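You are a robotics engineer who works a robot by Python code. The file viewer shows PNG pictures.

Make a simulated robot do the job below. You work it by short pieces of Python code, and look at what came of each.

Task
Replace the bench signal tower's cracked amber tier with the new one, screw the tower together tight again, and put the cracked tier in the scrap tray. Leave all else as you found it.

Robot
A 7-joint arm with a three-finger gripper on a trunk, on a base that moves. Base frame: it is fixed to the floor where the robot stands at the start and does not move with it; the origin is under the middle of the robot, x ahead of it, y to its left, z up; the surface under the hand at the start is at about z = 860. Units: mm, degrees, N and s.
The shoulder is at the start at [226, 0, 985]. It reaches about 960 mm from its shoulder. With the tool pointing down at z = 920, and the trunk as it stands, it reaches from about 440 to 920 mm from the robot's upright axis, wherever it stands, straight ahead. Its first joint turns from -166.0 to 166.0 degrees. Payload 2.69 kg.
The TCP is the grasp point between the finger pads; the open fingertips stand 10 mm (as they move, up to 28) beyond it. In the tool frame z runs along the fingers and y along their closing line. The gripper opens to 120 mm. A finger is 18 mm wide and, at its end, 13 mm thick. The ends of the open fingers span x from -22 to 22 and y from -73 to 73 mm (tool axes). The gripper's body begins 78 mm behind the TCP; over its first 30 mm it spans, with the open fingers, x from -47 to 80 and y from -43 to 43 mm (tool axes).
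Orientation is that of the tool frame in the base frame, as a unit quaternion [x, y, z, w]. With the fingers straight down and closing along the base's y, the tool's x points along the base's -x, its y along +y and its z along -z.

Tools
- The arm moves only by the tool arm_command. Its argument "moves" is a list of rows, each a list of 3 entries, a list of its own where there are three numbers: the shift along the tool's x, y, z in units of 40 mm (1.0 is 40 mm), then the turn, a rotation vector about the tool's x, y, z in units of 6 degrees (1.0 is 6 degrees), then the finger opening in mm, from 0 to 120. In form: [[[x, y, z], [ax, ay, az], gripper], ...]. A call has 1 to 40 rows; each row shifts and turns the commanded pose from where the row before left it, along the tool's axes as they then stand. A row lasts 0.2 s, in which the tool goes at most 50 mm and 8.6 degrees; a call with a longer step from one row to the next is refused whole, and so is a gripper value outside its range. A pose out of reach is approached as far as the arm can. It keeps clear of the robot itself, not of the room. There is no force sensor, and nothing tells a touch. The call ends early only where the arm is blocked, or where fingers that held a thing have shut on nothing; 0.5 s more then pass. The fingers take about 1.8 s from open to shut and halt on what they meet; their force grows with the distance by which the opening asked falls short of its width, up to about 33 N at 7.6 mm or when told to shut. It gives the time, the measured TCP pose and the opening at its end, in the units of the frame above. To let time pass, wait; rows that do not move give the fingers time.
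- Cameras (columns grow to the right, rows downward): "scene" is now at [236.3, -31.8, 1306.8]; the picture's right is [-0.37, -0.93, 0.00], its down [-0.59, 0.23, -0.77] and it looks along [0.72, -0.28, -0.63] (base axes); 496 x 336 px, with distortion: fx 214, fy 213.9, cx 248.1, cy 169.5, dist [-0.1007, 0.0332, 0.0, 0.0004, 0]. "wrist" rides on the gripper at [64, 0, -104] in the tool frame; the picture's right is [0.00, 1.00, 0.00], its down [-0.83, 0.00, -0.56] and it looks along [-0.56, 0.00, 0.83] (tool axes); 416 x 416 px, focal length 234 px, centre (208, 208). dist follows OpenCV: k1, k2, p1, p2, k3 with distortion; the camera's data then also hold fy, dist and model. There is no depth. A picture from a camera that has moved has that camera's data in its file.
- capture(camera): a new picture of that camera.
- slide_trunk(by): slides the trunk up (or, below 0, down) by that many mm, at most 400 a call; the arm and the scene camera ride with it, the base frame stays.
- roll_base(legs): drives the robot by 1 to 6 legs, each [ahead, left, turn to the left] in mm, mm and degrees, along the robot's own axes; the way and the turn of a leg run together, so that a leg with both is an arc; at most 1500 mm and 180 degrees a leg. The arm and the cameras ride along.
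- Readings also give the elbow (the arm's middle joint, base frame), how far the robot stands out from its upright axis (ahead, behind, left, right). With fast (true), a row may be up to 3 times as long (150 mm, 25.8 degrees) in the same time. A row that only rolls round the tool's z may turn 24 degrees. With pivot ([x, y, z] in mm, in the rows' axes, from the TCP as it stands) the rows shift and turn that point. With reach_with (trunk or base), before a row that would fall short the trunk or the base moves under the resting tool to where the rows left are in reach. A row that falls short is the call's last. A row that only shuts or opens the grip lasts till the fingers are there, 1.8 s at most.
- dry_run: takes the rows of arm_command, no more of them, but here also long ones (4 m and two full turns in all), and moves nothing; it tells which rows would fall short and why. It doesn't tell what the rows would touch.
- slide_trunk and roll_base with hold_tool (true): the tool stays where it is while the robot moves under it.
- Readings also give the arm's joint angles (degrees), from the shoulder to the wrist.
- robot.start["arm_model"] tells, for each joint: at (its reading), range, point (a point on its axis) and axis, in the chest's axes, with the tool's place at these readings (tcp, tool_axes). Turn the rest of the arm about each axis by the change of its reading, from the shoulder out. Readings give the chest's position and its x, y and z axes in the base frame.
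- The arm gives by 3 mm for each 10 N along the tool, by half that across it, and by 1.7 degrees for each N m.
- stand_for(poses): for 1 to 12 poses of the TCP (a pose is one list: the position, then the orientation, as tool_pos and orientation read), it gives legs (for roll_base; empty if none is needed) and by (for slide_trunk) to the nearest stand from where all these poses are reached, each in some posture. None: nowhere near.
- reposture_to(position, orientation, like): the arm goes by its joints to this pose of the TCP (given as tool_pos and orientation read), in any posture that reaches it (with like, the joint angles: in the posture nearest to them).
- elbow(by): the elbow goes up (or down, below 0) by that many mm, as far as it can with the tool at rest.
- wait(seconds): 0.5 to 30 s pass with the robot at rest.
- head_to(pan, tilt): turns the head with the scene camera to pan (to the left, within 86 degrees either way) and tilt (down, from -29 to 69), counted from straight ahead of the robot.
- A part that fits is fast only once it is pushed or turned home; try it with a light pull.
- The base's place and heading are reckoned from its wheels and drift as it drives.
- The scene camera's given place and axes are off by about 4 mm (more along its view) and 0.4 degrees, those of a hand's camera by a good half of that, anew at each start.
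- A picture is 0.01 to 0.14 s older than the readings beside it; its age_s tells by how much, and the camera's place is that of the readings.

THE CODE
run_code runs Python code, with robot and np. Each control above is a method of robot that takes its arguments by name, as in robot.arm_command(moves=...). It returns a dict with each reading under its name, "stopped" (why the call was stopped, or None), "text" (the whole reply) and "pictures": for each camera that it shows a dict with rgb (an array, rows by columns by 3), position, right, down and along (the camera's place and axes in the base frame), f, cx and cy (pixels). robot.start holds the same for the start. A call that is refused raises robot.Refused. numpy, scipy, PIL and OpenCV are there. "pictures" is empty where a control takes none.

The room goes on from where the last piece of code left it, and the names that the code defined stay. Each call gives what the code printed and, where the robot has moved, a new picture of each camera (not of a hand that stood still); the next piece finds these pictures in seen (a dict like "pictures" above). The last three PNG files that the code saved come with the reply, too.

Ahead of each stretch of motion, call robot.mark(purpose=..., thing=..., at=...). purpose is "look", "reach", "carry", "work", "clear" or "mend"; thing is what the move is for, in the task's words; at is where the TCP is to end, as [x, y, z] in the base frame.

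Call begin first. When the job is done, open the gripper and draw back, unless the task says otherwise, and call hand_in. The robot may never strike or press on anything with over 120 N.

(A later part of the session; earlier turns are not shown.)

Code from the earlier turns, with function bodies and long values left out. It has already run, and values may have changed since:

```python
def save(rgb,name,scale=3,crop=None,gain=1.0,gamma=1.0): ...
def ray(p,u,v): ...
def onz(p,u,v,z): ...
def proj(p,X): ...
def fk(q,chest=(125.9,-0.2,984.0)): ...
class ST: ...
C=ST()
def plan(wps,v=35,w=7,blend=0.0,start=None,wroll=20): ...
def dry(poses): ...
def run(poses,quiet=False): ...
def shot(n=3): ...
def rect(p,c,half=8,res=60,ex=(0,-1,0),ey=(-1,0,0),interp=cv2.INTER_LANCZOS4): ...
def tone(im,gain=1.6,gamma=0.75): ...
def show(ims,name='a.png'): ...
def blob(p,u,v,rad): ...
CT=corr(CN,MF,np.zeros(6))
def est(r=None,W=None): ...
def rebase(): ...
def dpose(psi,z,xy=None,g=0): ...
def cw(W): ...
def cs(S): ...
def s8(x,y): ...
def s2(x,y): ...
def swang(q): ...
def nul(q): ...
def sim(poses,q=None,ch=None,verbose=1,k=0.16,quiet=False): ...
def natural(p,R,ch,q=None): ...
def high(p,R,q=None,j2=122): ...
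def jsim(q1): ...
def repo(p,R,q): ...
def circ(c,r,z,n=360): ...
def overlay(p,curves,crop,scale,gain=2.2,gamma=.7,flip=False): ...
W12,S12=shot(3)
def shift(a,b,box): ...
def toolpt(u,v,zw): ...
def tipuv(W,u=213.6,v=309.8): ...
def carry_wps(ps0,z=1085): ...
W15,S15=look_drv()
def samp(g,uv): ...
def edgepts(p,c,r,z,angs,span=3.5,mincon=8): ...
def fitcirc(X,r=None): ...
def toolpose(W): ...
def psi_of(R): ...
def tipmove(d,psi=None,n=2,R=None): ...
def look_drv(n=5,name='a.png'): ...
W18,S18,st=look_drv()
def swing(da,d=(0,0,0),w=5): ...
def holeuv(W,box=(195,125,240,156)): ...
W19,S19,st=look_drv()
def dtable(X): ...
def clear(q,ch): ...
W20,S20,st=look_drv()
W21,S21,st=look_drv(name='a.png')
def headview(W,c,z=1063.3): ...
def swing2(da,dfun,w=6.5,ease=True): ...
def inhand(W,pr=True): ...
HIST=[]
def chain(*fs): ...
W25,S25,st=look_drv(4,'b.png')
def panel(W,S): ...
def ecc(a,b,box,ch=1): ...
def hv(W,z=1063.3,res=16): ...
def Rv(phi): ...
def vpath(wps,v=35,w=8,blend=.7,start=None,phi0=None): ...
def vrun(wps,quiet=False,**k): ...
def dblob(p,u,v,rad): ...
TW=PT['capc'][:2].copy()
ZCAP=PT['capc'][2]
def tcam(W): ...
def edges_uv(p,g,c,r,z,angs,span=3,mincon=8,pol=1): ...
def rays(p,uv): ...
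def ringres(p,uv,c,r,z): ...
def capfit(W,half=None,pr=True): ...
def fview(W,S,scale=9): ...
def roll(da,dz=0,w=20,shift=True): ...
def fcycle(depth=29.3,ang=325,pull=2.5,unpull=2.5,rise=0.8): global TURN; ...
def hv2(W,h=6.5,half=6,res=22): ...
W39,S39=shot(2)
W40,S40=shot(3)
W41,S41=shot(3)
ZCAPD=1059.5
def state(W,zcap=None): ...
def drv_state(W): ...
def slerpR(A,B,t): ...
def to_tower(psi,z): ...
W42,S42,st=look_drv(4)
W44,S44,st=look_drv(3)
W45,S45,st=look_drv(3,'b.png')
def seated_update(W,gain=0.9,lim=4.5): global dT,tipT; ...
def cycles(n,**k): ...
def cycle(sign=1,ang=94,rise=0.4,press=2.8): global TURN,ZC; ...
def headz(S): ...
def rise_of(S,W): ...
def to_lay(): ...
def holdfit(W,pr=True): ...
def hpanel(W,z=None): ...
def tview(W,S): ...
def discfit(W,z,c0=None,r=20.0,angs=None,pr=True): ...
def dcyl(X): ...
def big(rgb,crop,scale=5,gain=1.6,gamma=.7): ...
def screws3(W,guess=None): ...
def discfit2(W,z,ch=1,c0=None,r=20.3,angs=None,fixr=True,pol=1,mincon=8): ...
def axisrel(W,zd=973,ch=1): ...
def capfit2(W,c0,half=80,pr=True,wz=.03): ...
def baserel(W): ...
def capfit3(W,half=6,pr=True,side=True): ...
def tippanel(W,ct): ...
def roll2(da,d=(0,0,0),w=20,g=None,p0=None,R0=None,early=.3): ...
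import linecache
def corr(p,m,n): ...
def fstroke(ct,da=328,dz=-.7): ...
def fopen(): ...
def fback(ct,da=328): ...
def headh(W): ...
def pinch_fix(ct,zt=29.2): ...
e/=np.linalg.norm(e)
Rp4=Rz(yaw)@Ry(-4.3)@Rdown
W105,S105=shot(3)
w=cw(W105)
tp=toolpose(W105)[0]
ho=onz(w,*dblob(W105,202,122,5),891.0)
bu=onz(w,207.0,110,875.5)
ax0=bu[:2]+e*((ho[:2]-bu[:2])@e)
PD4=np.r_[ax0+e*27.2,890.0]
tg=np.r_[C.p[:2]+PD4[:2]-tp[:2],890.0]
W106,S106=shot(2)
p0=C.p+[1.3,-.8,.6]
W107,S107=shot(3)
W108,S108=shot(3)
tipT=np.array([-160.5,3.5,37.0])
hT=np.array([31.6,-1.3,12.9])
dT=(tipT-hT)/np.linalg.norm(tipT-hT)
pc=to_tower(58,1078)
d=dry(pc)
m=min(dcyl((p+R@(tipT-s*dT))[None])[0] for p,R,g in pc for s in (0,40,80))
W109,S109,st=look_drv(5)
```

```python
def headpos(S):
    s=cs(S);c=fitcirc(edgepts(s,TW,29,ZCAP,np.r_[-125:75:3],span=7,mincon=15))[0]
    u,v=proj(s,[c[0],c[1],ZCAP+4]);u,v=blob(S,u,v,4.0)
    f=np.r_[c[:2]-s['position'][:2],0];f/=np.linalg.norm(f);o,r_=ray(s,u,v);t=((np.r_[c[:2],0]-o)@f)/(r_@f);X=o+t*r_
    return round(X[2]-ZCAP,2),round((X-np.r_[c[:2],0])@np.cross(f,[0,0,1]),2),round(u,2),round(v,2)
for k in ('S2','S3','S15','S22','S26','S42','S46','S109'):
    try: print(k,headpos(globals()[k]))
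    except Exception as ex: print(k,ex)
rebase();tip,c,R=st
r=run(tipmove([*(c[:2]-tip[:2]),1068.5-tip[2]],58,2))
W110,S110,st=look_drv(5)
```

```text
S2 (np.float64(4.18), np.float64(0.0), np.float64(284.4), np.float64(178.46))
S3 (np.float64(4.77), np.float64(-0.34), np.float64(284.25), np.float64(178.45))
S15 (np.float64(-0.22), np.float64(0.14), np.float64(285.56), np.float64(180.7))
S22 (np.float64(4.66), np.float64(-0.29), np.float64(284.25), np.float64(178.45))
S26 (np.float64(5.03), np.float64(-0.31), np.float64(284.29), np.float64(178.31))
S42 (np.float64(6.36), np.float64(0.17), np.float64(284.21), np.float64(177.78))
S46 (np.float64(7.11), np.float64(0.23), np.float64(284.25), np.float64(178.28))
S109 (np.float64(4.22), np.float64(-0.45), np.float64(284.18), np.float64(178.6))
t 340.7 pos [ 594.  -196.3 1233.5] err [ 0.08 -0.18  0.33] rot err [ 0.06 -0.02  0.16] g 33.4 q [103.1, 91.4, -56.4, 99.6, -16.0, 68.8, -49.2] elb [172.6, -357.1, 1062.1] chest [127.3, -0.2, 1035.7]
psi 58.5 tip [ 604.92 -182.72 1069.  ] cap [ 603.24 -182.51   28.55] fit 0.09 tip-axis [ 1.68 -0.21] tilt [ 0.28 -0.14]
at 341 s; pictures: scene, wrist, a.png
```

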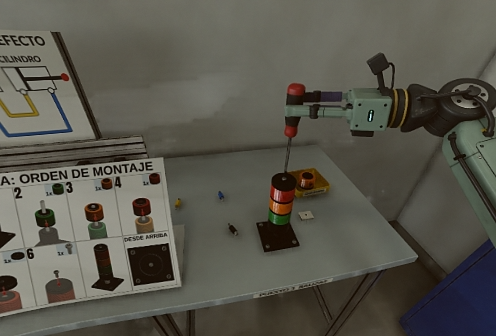

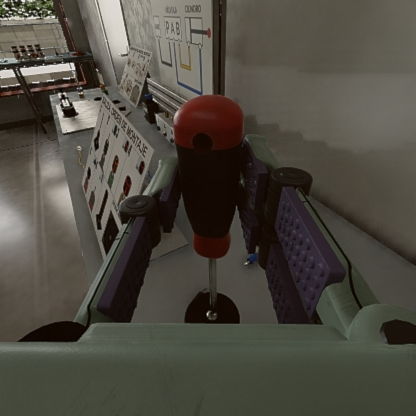

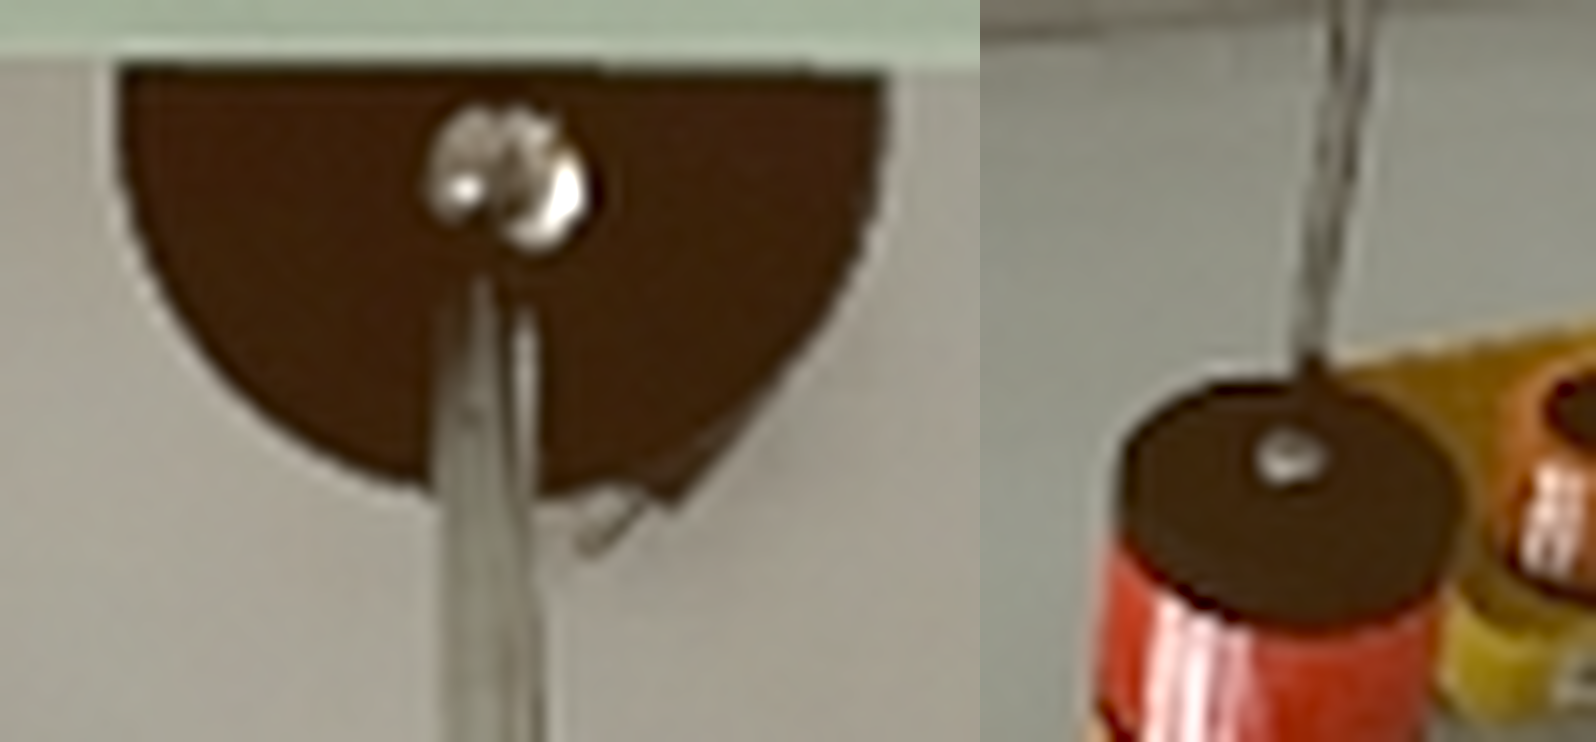

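```python
tip,c,R=st
robot.mark(purpose="work",thing="tower's top screw (tighten with screwdriver)",at=[float(x) for x in dpose(-10,1062)[0]])
r=run(chain(lambda:tipmove([*(c[:2]-tip[:2]+[0,.2]),-1.8],None,1),lambda:tipmove([0,0,1060.3-(tip[2]-1.8)],None,3)))
W111,S111,st=look_drv(4);print('cmd tip',C.p+C.R@tipT)
def holeu(W):
    u,v=dblob(W,202,141,5)
    g=W['rgb'].astype(float)[...,0];rows=range(136,140);out=[]
    for v in rows:
        P=g[v,186:232];bg=np.median(P);w=np.clip(.75*bg-P,0,None);out.append(186.5+(w*np.arange(len(P))).sum()/w.sum())
    return np.mean(out)
def tipz(W):
    m=W['meas'];f=fk(W['q'],np.array(C.r['chest position']));t=toolpose(W)
    return np.array([(t[0]+t[1]@tipT)[2],(m[0]+m[1]@tipT)[2],(f[0]+f[1]@tipT)[2]]),np.array([psi_of(t[1]),psi_of(m[1]),psi_of(f[1])])-psi_of(W['cmd'][1])
for W in (W109,W110,W111): print(holeu(W),tipz(W))
```

```text
t 342.0 pos [ 592.6 -195.2 1226.6] err [0.35 0.51 2.13] rot err [ 0.19 -0.42  0.06] g 33.4 q [103.6, 90.4, -56.6, 100.9, -16.5, 68.3, -49.6] elb [170.2, -356.4, 1057.4] chest [127.1, -0.1, 1035.8]
psi 58.2 tip [ 603.66 -180.06 1062.55] cap [ 603.27 -181.11   28.59] fit 0.07 tip-axis [0.39 1.04] tilt [ 0.52 -0.08]
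cmd tip [ 600.64 -181.22 1060.58]
202.05301616038213 (array([1076.73, 1078.3 , 1078.48]), array([-0.29, -0.35, -0.39]))
202.14112237868437 (array([1069.  , 1069.63, 1070.43]), array([0.28, 0.16, 0.23]))
202.16269208247965 (array([1062.55, 1062.82, 1063.76]), array([0.05, 0.03, 0.16]))
at 342 s; pictures: scene, wrist, a.png
```

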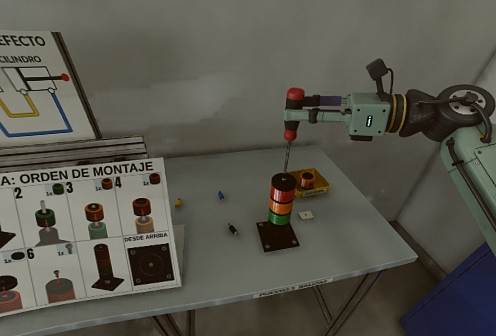

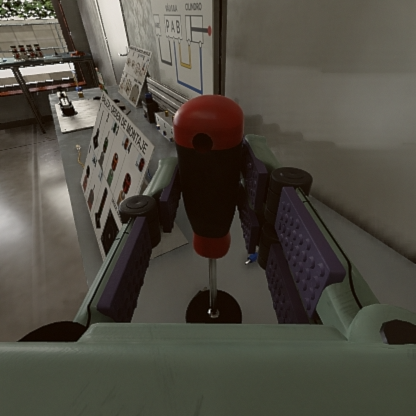

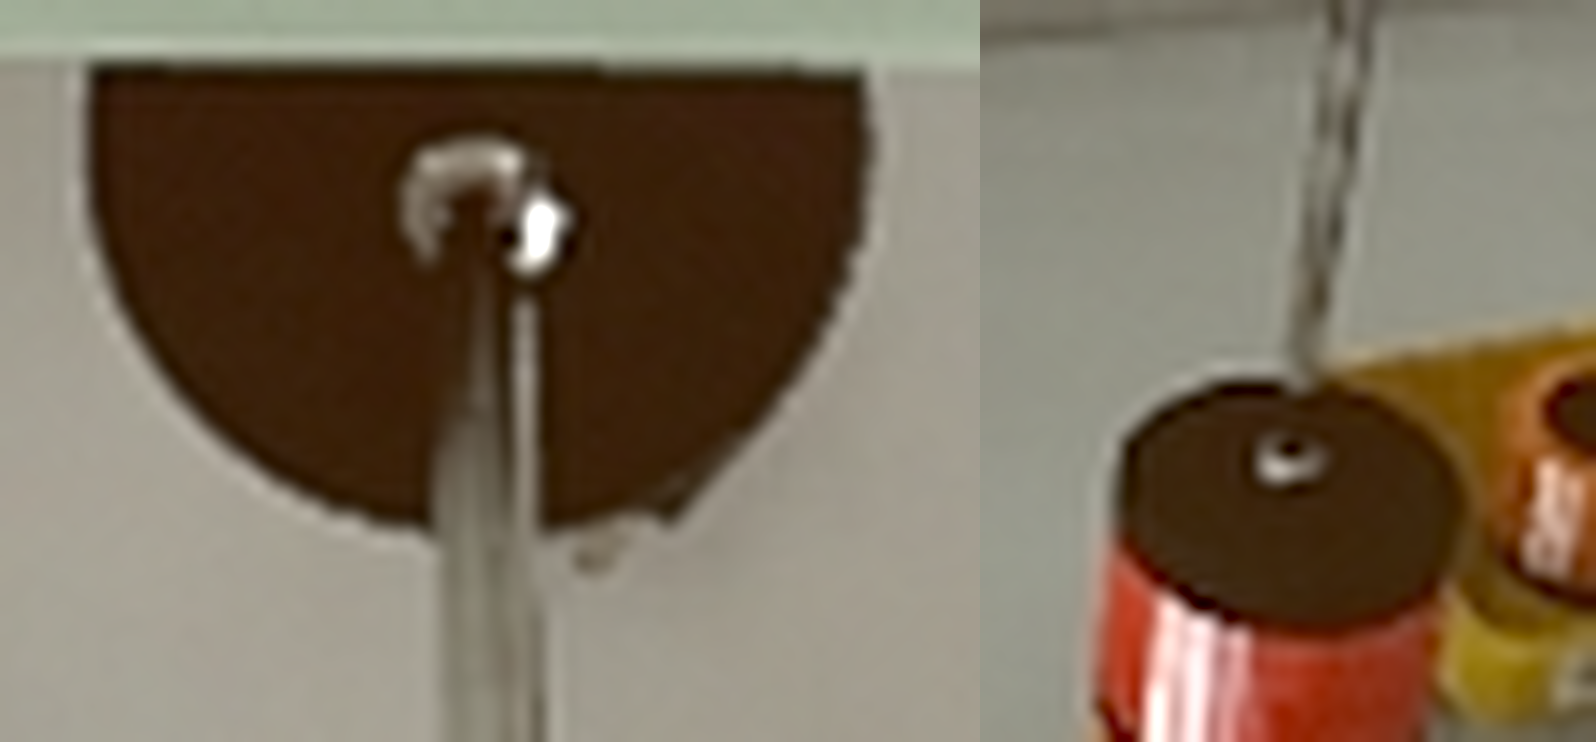

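```python
seated_update(W111,gain=.6)
r=run(swing2(-24,lambda u:(0,0,-1.0*min(1,u*3)),w=5))
W112,S112,st=look_drv(4);print(holeu(W112),tipz(W112));inhand(W112)
```

```text
seated: psi 58.2 z 1063.04 off(tool) [-0.13  0.22 -1.08] r 28.59 [257.57  94.66 208.91 213.02]
t 343.8 pos [ 588.6 -188.9 1225.4] err [1.48 2.17 1.94] rot err [ 0.15 -0.95  0.72] g 33.4 q [116.2, 90.0, -53.8, 119.3, -31.6, 45.0, -31.7] elb [93.5, -336.2, 1054.3] chest [126.6, 0.5, 1034.5]
psi 35.0 tip [ 605.12 -178.68 1061.78] cap [ 603.28 -180.12   28.6 ] fit 0.07 tip-axis [1.84 1.44] tilt [ 1.   -0.24]
202.49057460630462 (array([1061.78, 1061.78, 1061.68]), array([0.81, 0.67, 0.85]))
collar end, butt end, butt u, shaft u [258.33  95.14 211.47 212.98]
at 344 s; pictures: scene, wrist, a.png
```

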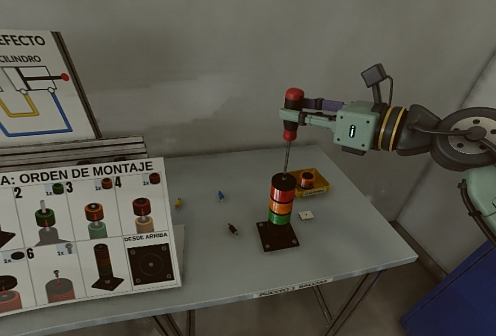

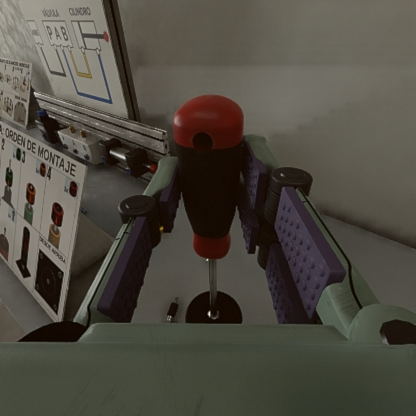

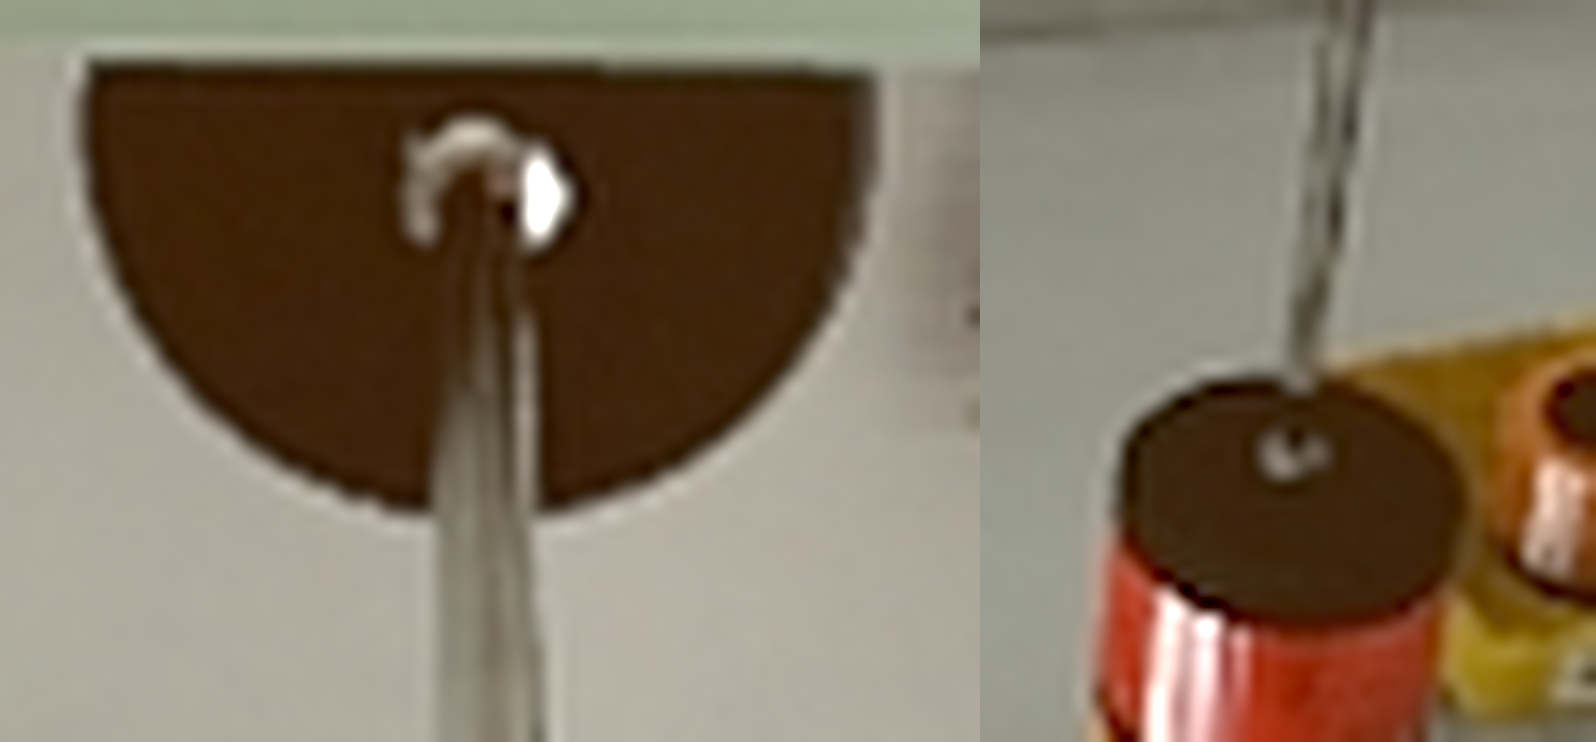

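```python
seated_update(W112,gain=.8)
r=run(swing2(-24,lambda u:(0,0,0),w=5))
W113,S113,st=look_drv(4);print(holeu(W113),tipz(W113));inhand(W113)
show([big(W['rgb'],(165,85,255,175),5,2) for W in (W111,W112,W113)],'b.png')
```

```text
seated: psi 35.0 z 1061.75 off(tool) [-0.25  0.13 -2.32] r 28.60 [258.33  95.14 211.47 212.98]
t 346.0 pos [ 585.  -183.7 1225.9] err [0.63 1.15 2.47] rot err [-0.03 -0.59  0.82] g 33.4 q [117.2, 86.1, -44.4, 135.3, -80.2, 42.4, 20.5] elb [82.8, -331.8, 1037.1] chest [124.6, 0.3, 1037.7]
psi 10.9 tip [ 602.51 -182.84 1060.7 ] cap [ 602.97 -181.74   28.54] fit 0.05 tip-axis [-0.46 -1.1 ] tilt [ 0.05 -0.85]
204.15681203360484 (array([1060.7 , 1062.23, 1062.69]), array([0.81, 0.8 , 0.85]))
collar end, butt end, butt u, shaft u [257.79  95.22 208.84 212.33]
at 346 s; pictures: scene, wrist, a.png, b.png
```

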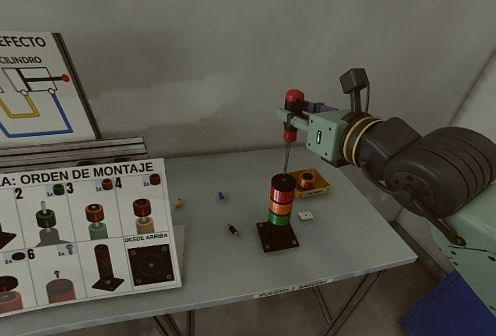

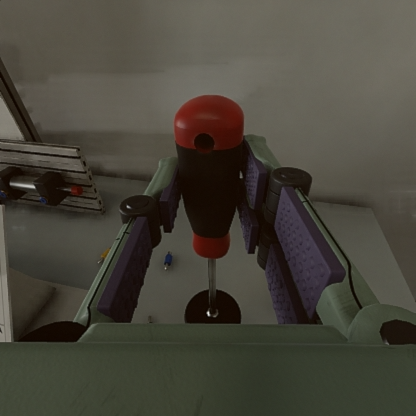

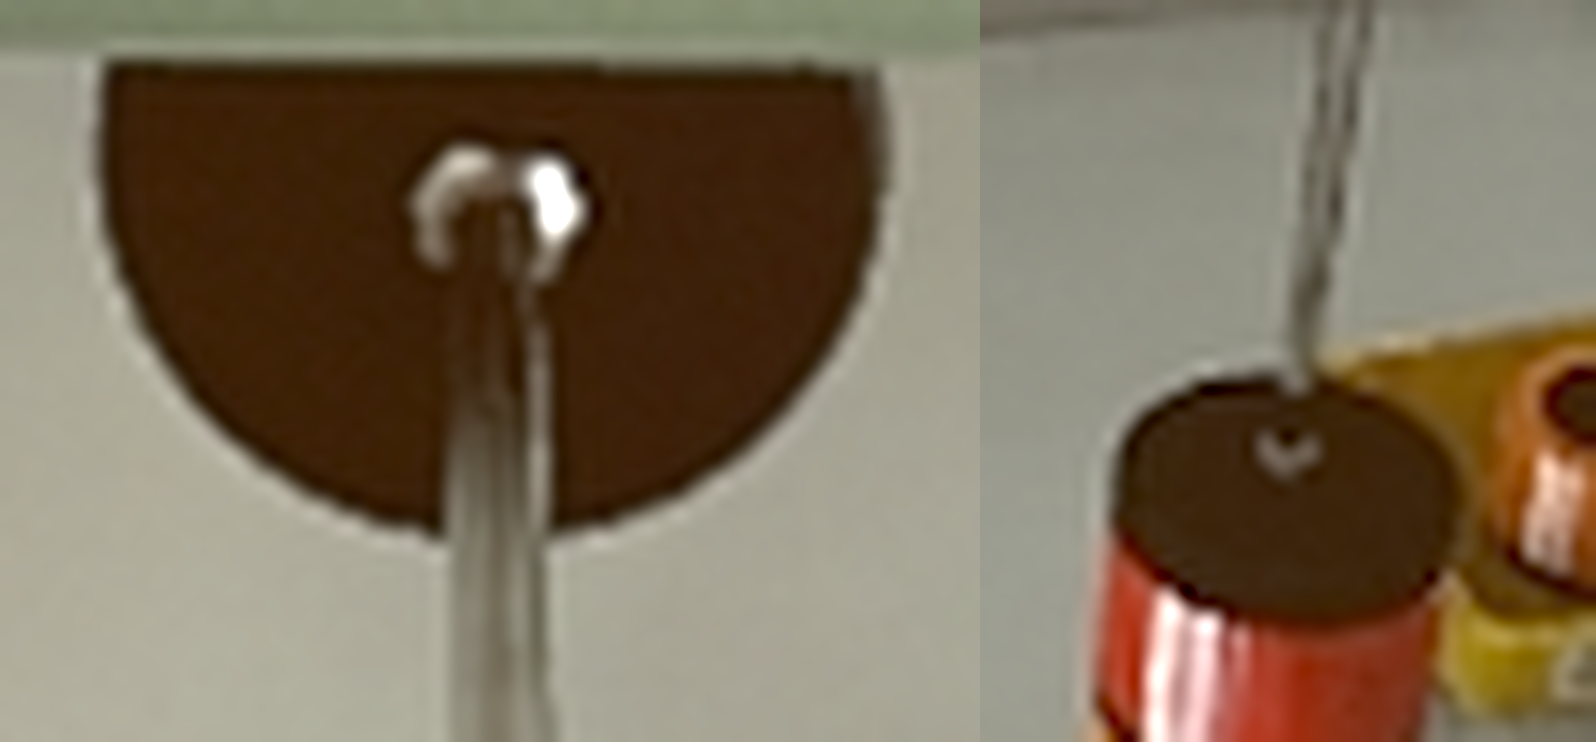

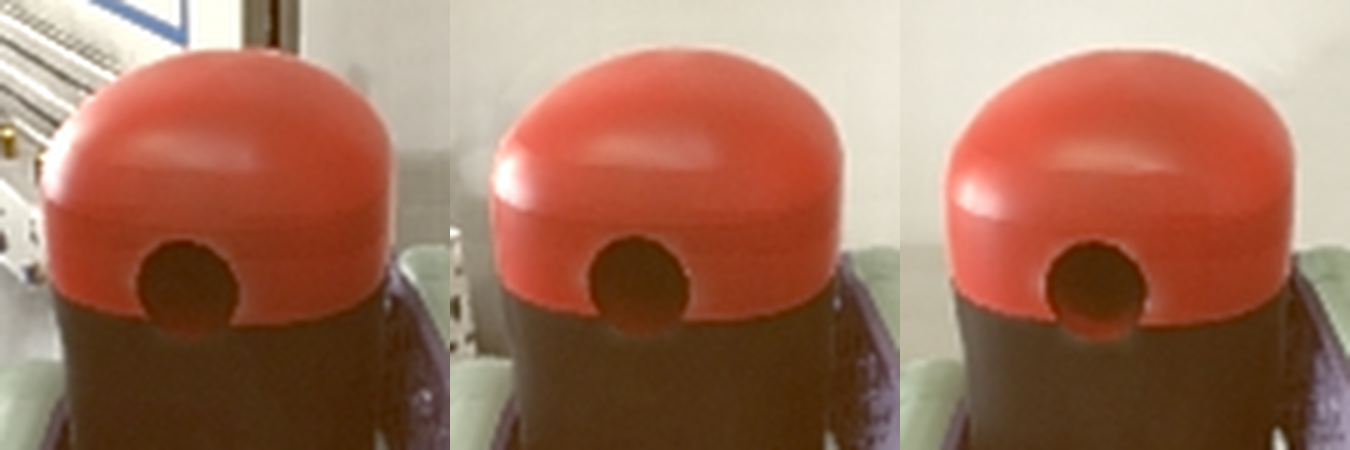

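```python
seated_update(W113,gain=.6)
ps=swing2(-10,lambda u:(0,0,0),w=3.5);print(dry(ps))
r=run(ps)
W114,S114,st=look_drv(4);print(holeu(W114),tipz(W114));inhand(W114)
show([big(W['rgb'],(165,85,255,175),5,2) for W in (W112,W113,W114)],'b.png')
```

```text
seated: psi 10.9 z 1061.87 off(tool) [ 0.06 -0.99  0.65] r 28.54 [257.79  95.22 208.84 212.33]
every row is in reach
t 347.6 pos [ 584.8 -180.9 1225.9] err [0.79 1.11 2.48] rot err [-0.05 -0.22  0.67] g 32.9 q [115.6, 88.4, -41.0, 140.1, -96.9, 49.6, 40.8] elb [93.8, -333.2, 1051.8] chest [125.7, -1.3, 1035.0]
psi 0.8 tip [ 601.21 -181.18 1062.53] cap [ 603.31 -180.24   28.81] fit 0.05 tip-axis [-2.1  -0.94] tilt [-0.23 -0.59]
206.32489875594501 (array([1062.53, 1062.15, 1061.88]), array([0.7 , 0.66, 0.69]))
collar end, butt end, butt u, shaft u [257.56  95.19 209.16 211.53]
at 348 s; pictures: scene, wrist, a.png, b.png
```

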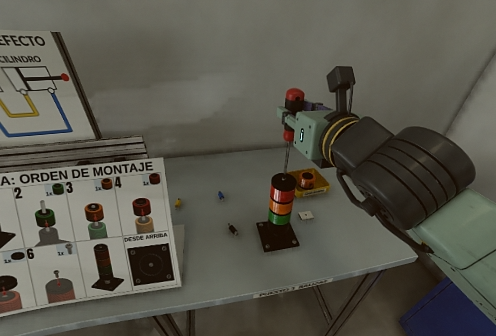

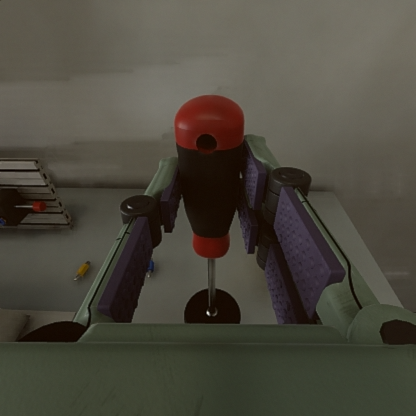

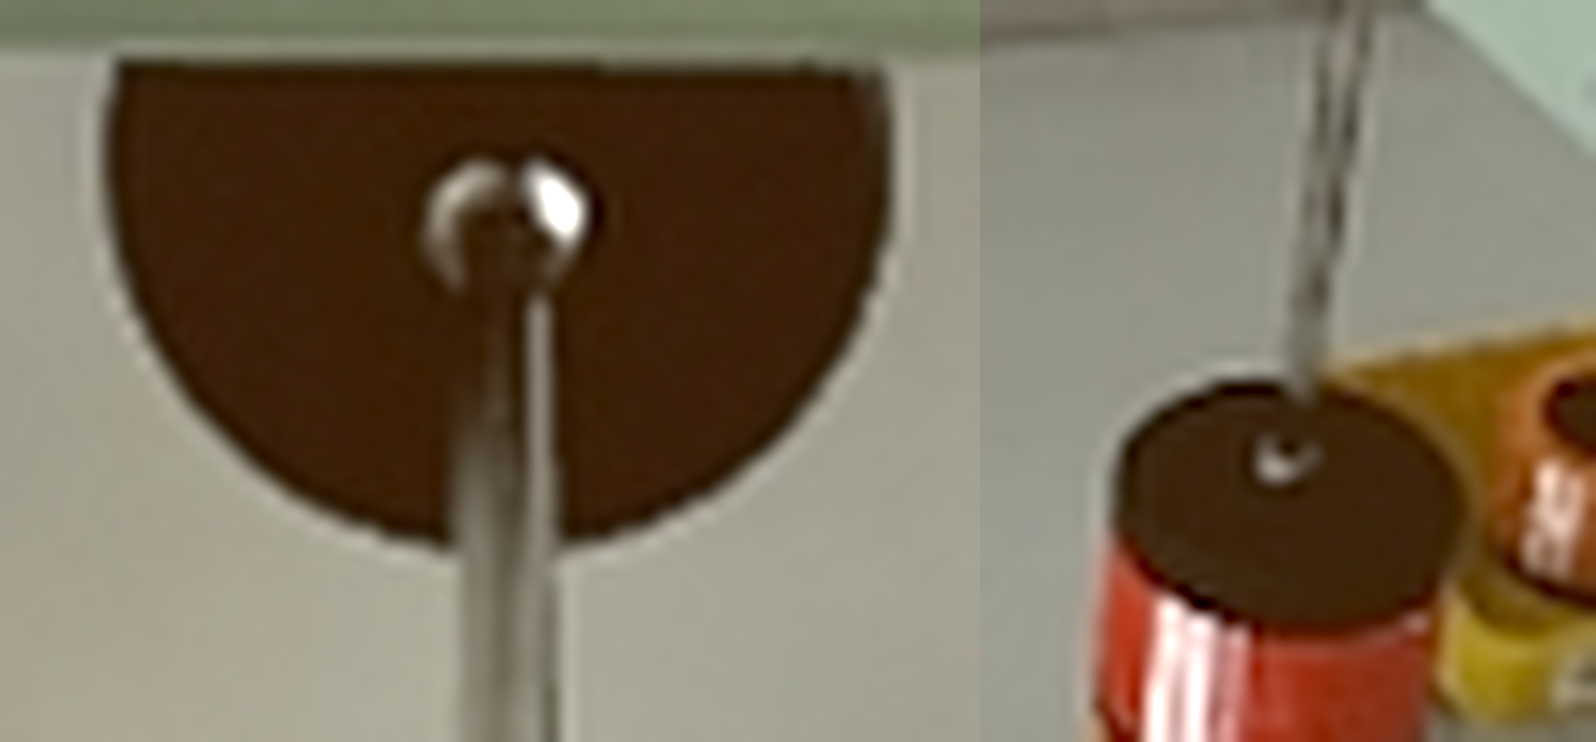

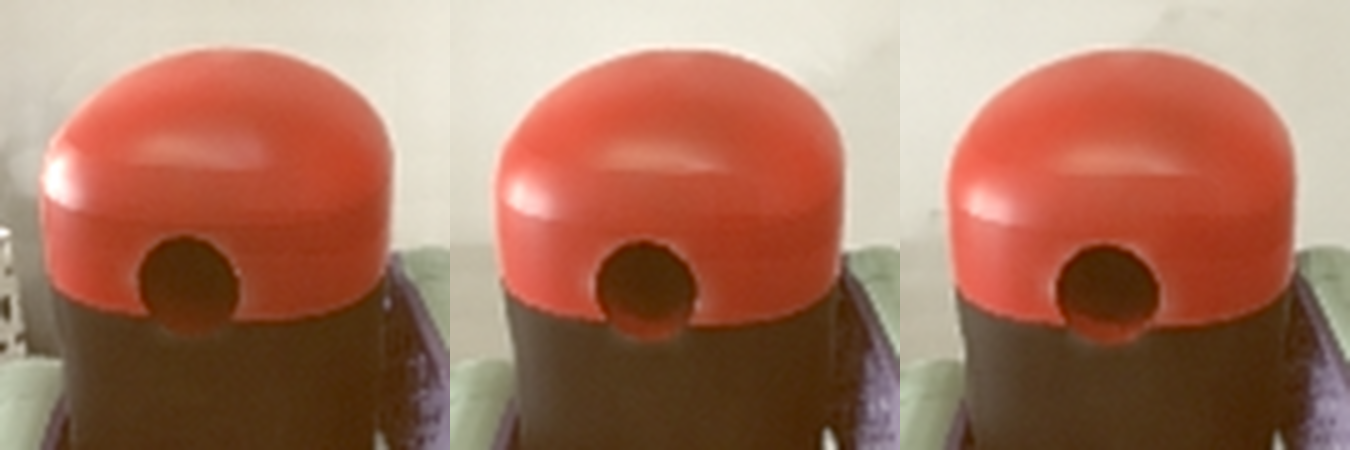

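```python
def perr(W):
    t=toolpose(W);m=W['meas'];c=W['cmd']
    return 'psi %.1f err %.2f %.2f dz %.1f'%(psi_of(c[1]),psi_of(t[1])-psi_of(c[1]),psi_of(m[1])-psi_of(c[1]),(m[0][2]+t[0][2])/2-c[0][2])
for k in (15,16,17,18,19,20,21,22,23,24,25,26,42,43,44,45): print(k,perr(globals()['W%d'%k]))
for h in HIST: print(h[0],'hover',perr(h[1]),'| turned',perr(h[3]))
for k in range(109,115): print(k,perr(globals()['W%d'%k]))
show([big(W['rgb'],(165,85,255,175),3.5,2) for W in (W18,W19,W20,W21,W25)],'b.png')
```

```text
15 psi -15.8 err -0.27 -0.30 dz 2.2
16 psi -11.8 err -0.10 -0.12 dz 1.3
17 psi -10.8 err -0.17 -0.30 dz 2.4
18 psi -6.8 err -0.23 -0.23 dz 4.8
19 psi 13.2 err -0.55 -0.74 dz 5.2
20 psi 49.2 err -0.26 -0.23 dz 5.6
21 psi 87.2 err -0.35 -0.16 dz 5.0
22 psi 87.2 err -0.23 -0.12 dz -0.5
23 psi -6.8 err -0.05 0.01 dz -0.9
24 psi -6.8 err 0.06 -0.08 dz 3.0
25 psi 87.2 err -0.48 -0.49 dz 3.0
26 psi 83.6 err 0.03 0.06 dz -0.9
42 psi 48.9 err -0.40 -0.44 dz -0.4
43 psi 48.9 err 0.32 0.30 dz -0.2
44 psi 48.9 err 0.22 0.38 dz 2.1
45 psi 86.9 err 0.09 -0.00 dz 2.1
278 hover psi -6.7 err 0.13 0.03 dz 0.3 | turned psi 87.3 err -0.47 -0.46 dz 3.2
368 hover psi -6.6 err -0.25 -0.33 dz 0.4 | turned psi 87.4 err -0.27 -0.12 dz 3.7
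549 hover psi -7.1 err -0.03 0.10 dz -1.5 | turned psi 86.9 err 0.12 0.08 dz 4.0
639 hover psi -7.2 err 0.22 0.21 dz -0.2 | turned psi 86.8 err 0.01 -0.08 dz 3.9
729 hover psi -7.2 err 0.23 0.34 dz 0.1 | turned psi 86.8 err -0.20 -0.19 dz 4.1
819 hover psi -7.1 err 0.30 0.16 dz -1.0 | turned psi 86.9 err -0.03 0.06 dz 4.1
909 hover psi -7.1 err 0.39 0.47 dz -0.6 | turned psi 86.9 err 0.13 0.01 dz 3.9
999 hover psi -7.1 err 0.45 0.45 dz -0.9 | turned psi 86.9 err 0.05 -0.06 dz 3.7
1089 hover psi -7.1 err 0.47 0.26 dz -2.4 | turned psi 86.9 err 0.07 0.14 dz 3.8
1179 hover psi -7.0 err 0.59 0.71 dz -2.3 | turned psi 87.0 err 0.17 0.04 dz 3.4
109 psi 58.2 err -0.29 -0.35 dz -0.4
110 psi 58.2 err 0.28 0.16 dz 0.0
111 psi 58.2 err 0.05 0.03 dz 2.0
112 psi 34.2 err 0.81 0.67 dz 1.9
113 psi 10.1 err 0.81 0.80 dz 1.7
114 psi 0.1 err 0.70 0.66 dz 2.7
at 348 s; pictures: b.png
```

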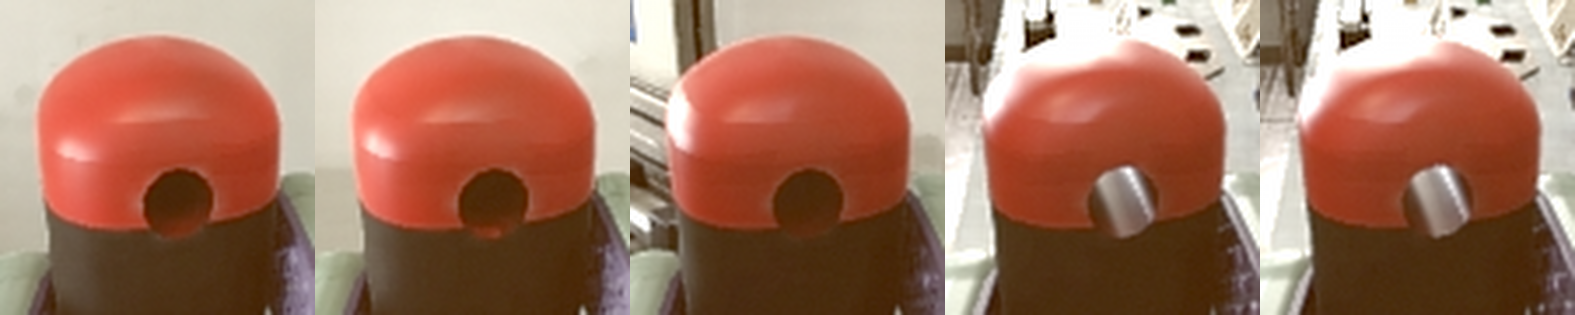

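```python
seated_update(W114,gain=.6)
ps=swing2(-12,lambda u:(0,0,0),w=3.5);d=dry(ps);print(d);assert d.startswith('every')
r=run(ps)
W115,S115,st=look_drv(4);print(holeu(W115),tipz(W115));inhand(W115)
show([big(W['rgb'],(165,85,255,175),5,2) for W in (W113,W114,W115)],'b.png')
```

```text
seated: psi 0.8 z 1062.19 off(tool) [ 0.24 -0.91  2.1 ] r 28.81 [257.56  95.19 209.16 211.53]
every row is in reach
t 348.8 pos [ 584.8 -178.9 1225.6] err [ 0.57 -0.36  2.19] rot err [ 0.14 -0.24  1.35] g 31.8 q [116.1, 96.0, -40.0, 144.6, -109.9, 57.2, 61.0] elb [90.3, -329.7, 1105.3] chest [126.1, 0.8, 1036.8]
psi -10.7 tip [ 602.23 -180.57 1062.09] cap [ 603.26 -180.03   28.72] fit 0.06 tip-axis [-1.03 -0.53] tilt [ 0.07 -0.26]
209.37548946378087 (array([1062.09, 1061.86, 1062.08]), array([1.2 , 1.37, 1.24]))
collar end, butt end, butt u, shaft u [257.92  95.62 210.05 211.5 ]
at 349 s; pictures: scene, wrist, a.png, b.png
```

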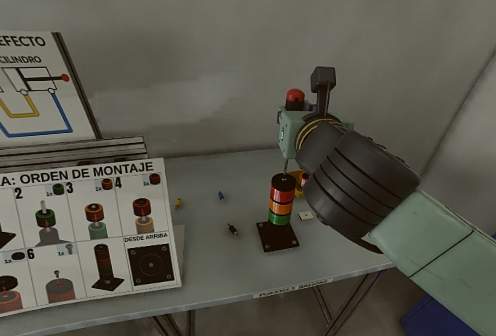

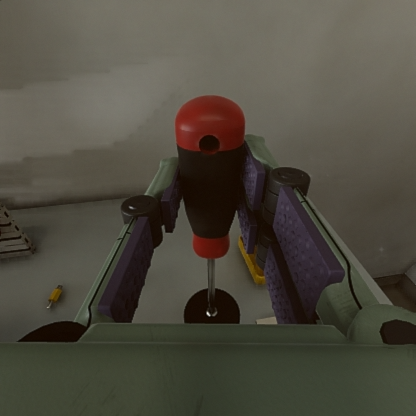

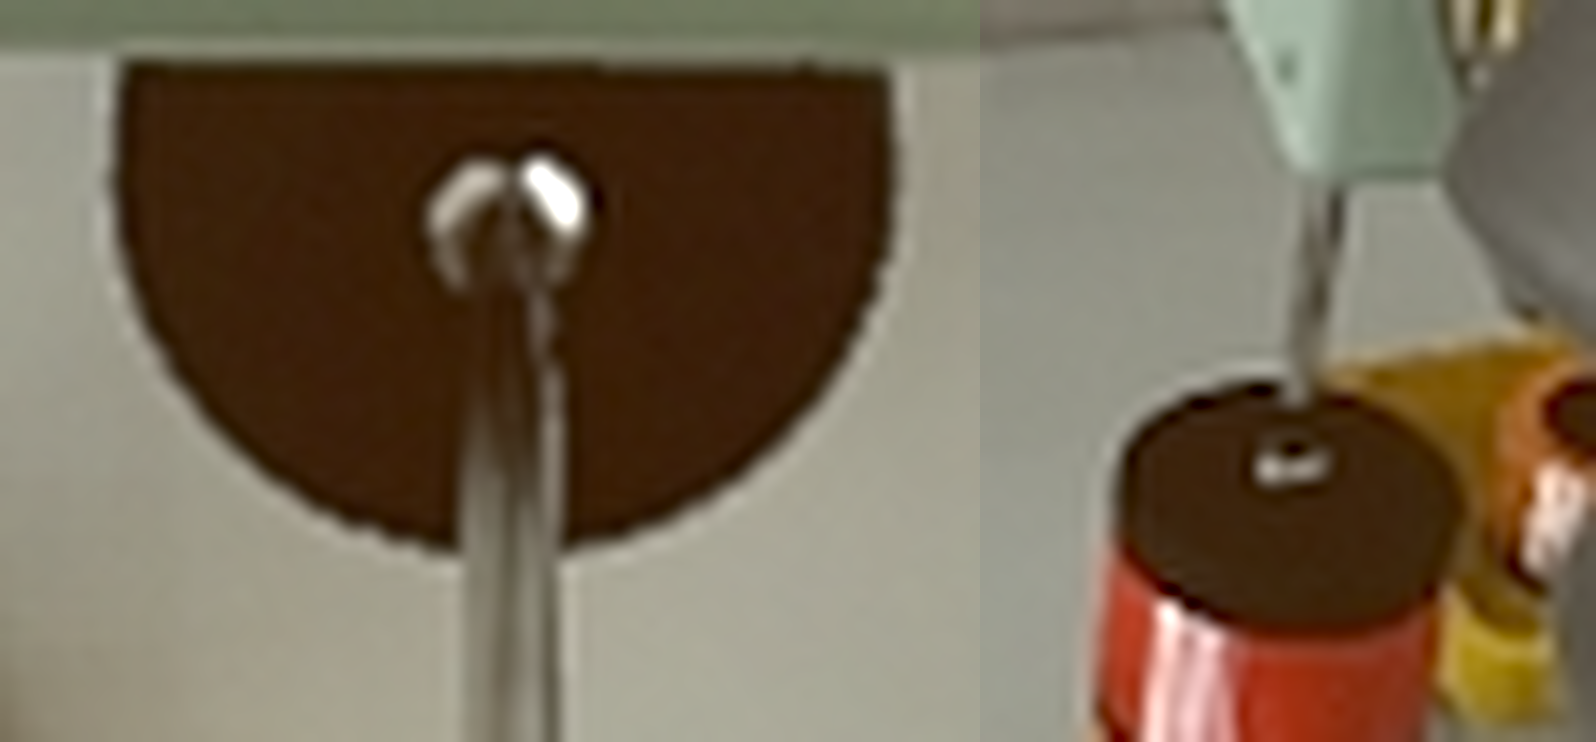

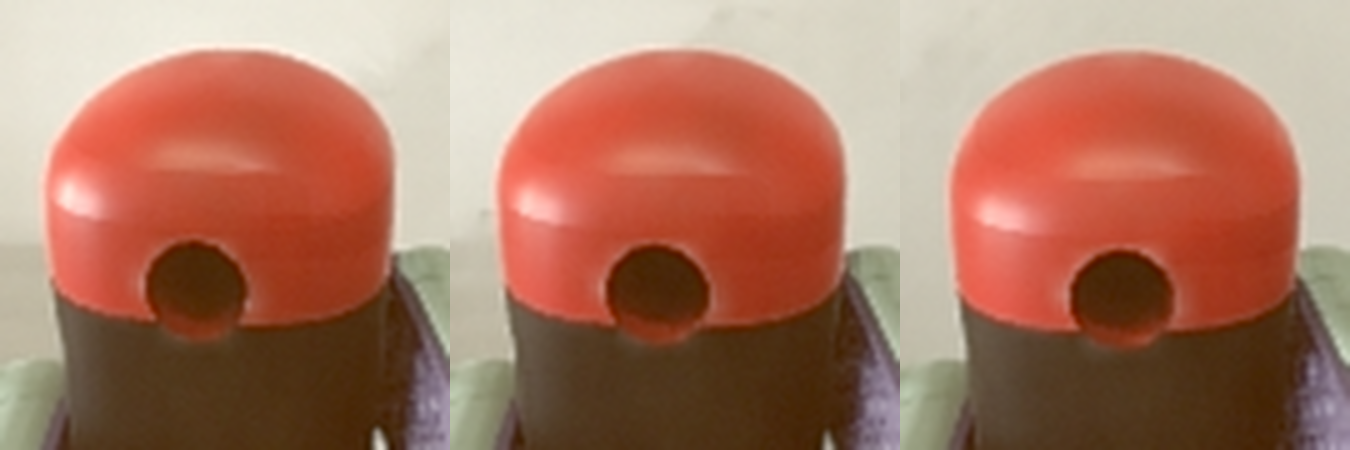

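```python
seated_update(W115,gain=.6)
ps=swing2(-4,lambda u:(0,0,0),w=2.5);d=dry(ps);print(d);assert d.startswith('every')
r=run(ps)
W116,S116,st=look_drv(4);print(holeu(W116),tipz(W116));inhand(W116)
show([big(W['rgb'],(165,85,255,175),5,2) for W in (W114,W115,W116)],'b.png')
```

```text
seated: psi -10.7 z 1062.01 off(tool) [ 0.1  -0.72  0.91] r 28.72 [257.92  95.62 210.05 211.5 ]
every row is in reach
t 349.6 pos [ 585.3 -176.9 1225.8] err [0.84 0.5  2.39] rot err [ 0.06 -0.08  1.11] g 31.8 q [115.4, 99.2, -39.5, 145.5, -112.9, 61.3, 66.9] elb [96.5, -325.0, 1118.6] chest [126.1, 0.8, 1036.8]
psi -14.5 tip [ 603.79 -181.89 1061.65] cap [ 604.22 -181.7    28.59] fit 0.05 tip-axis [-0.42 -0.19] tilt [ 0.27 -0.41]
209.40806399146328 (array([1061.65, 1062.02, 1062.75]), array([1.34, 1.12, 1.25]))
collar end, butt end, butt u, shaft u [257.88  95.63 210.08 211.5 ]
at 350 s; pictures: scene, wrist, a.png, b.png
```

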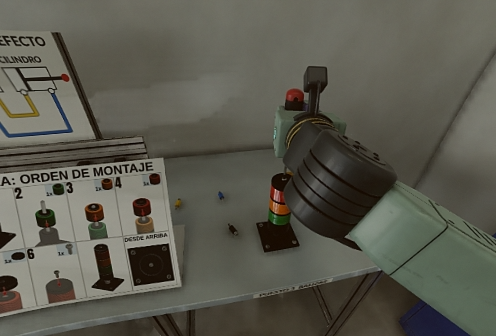

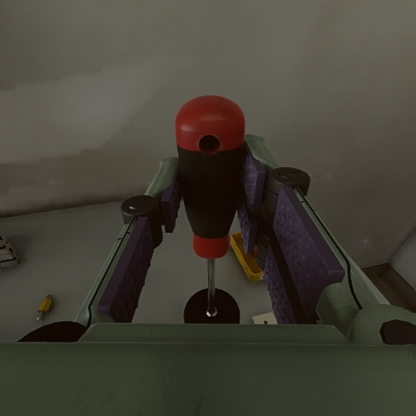

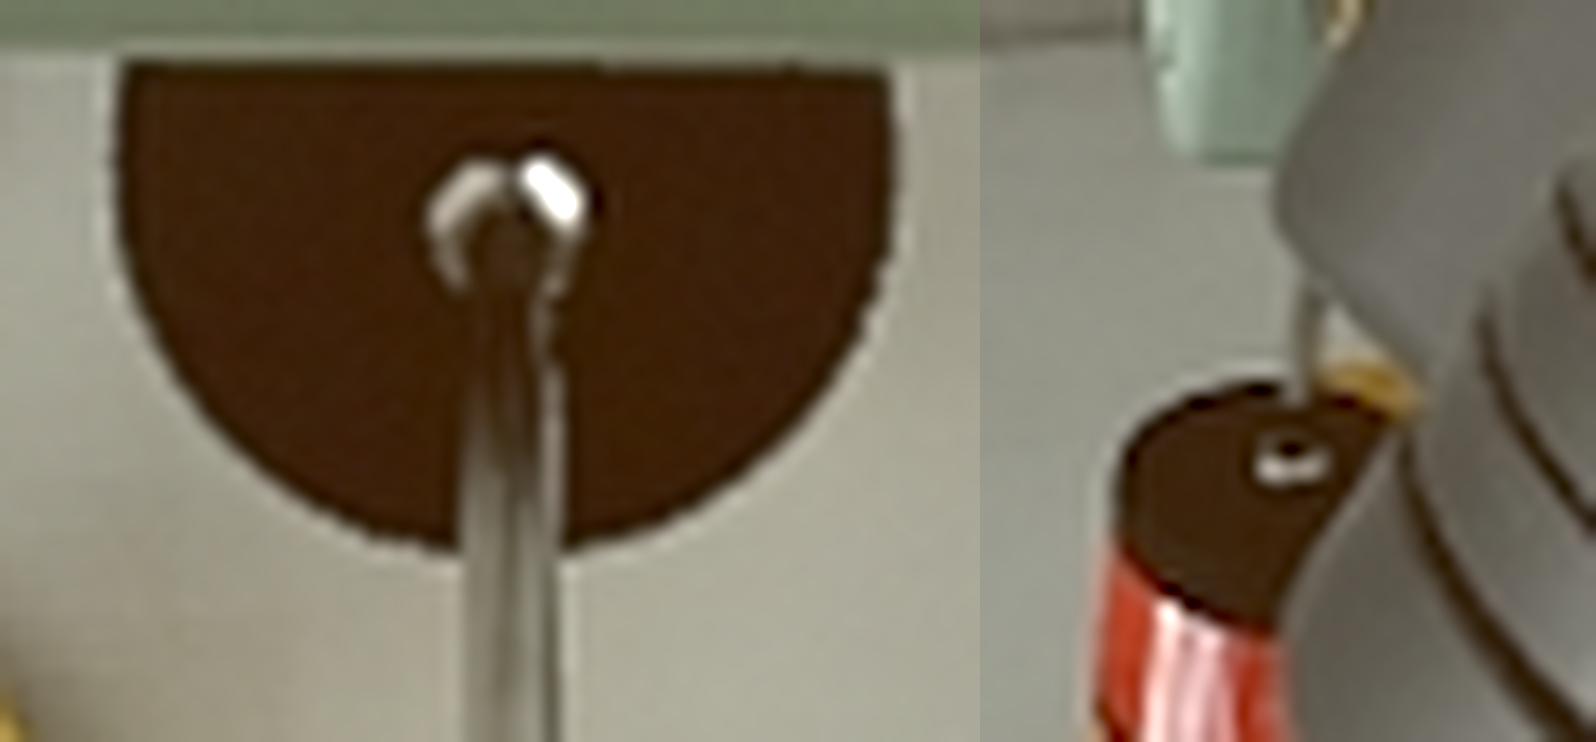

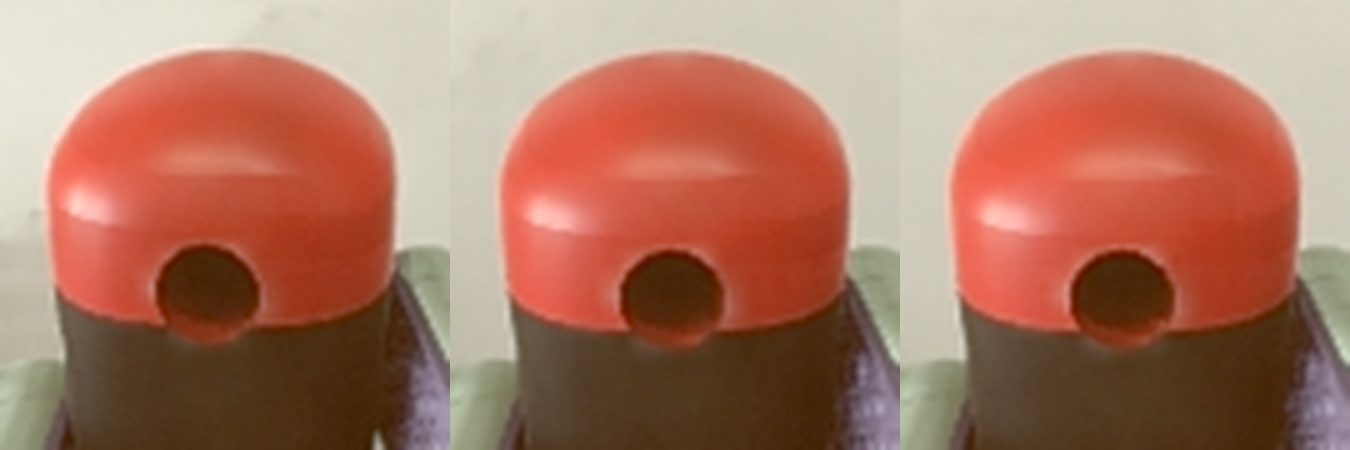

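```python
robot.mark(purpose="clear",thing="tower's top screw",at=[float(x) for x in C.p+[0,0,18]])
r=run(chain(lambda:tipmove([0,0,5],None,2),lambda:tipmove([0,0,12],None,2)))
W117,S117,st=look_drv(8);print(holeu(W117),tipz(W117));inhand(W117);print(headpos(S117))
def hv3(W,res=40):
    tip,c,R,e=state(W);im=rect(cw(W),[c[0],c[1],ZCAPD+5],8,res);m=np.percentile(im[4*res:-4*res,4*res:-4*res],85)
    return tone(im,150/m,1).copy()
show([hv3(W15,30),hv3(W109,30),hv3(W117,30)],'b.png')
```

```text
t 351.6 pos [ 584.8 -176.9 1242. ] err [0.34 0.5  1.59] rot err [0.16 0.41 0.21] g 31.8 q [114.0, 100.9, -37.1, 143.1, -110.4, 63.8, 66.1] elb [107.2, -326.8, 1132.6] chest [126.4, -0.2, 1034.3]
psi -15.6 tip [ 600.91 -182.44 1076.95] cap [ 602.63 -181.82   28.65] fit 0.05 tip-axis [-1.72 -0.62] tilt [-0.22 -0.25]
209.50630587411823 (array([1076.95, 1078.07, 1077.34]), array([0.24, 0.22, 0.21]))
collar end, butt end, butt u, shaft u [257.67  95.8  210.17 211.5 ]
(np.float64(-5.36), np.float64(11.32), np.float64(289.37), np.float64(182.81))
at 352 s; pictures: scene, wrist, a.png, b.png
```

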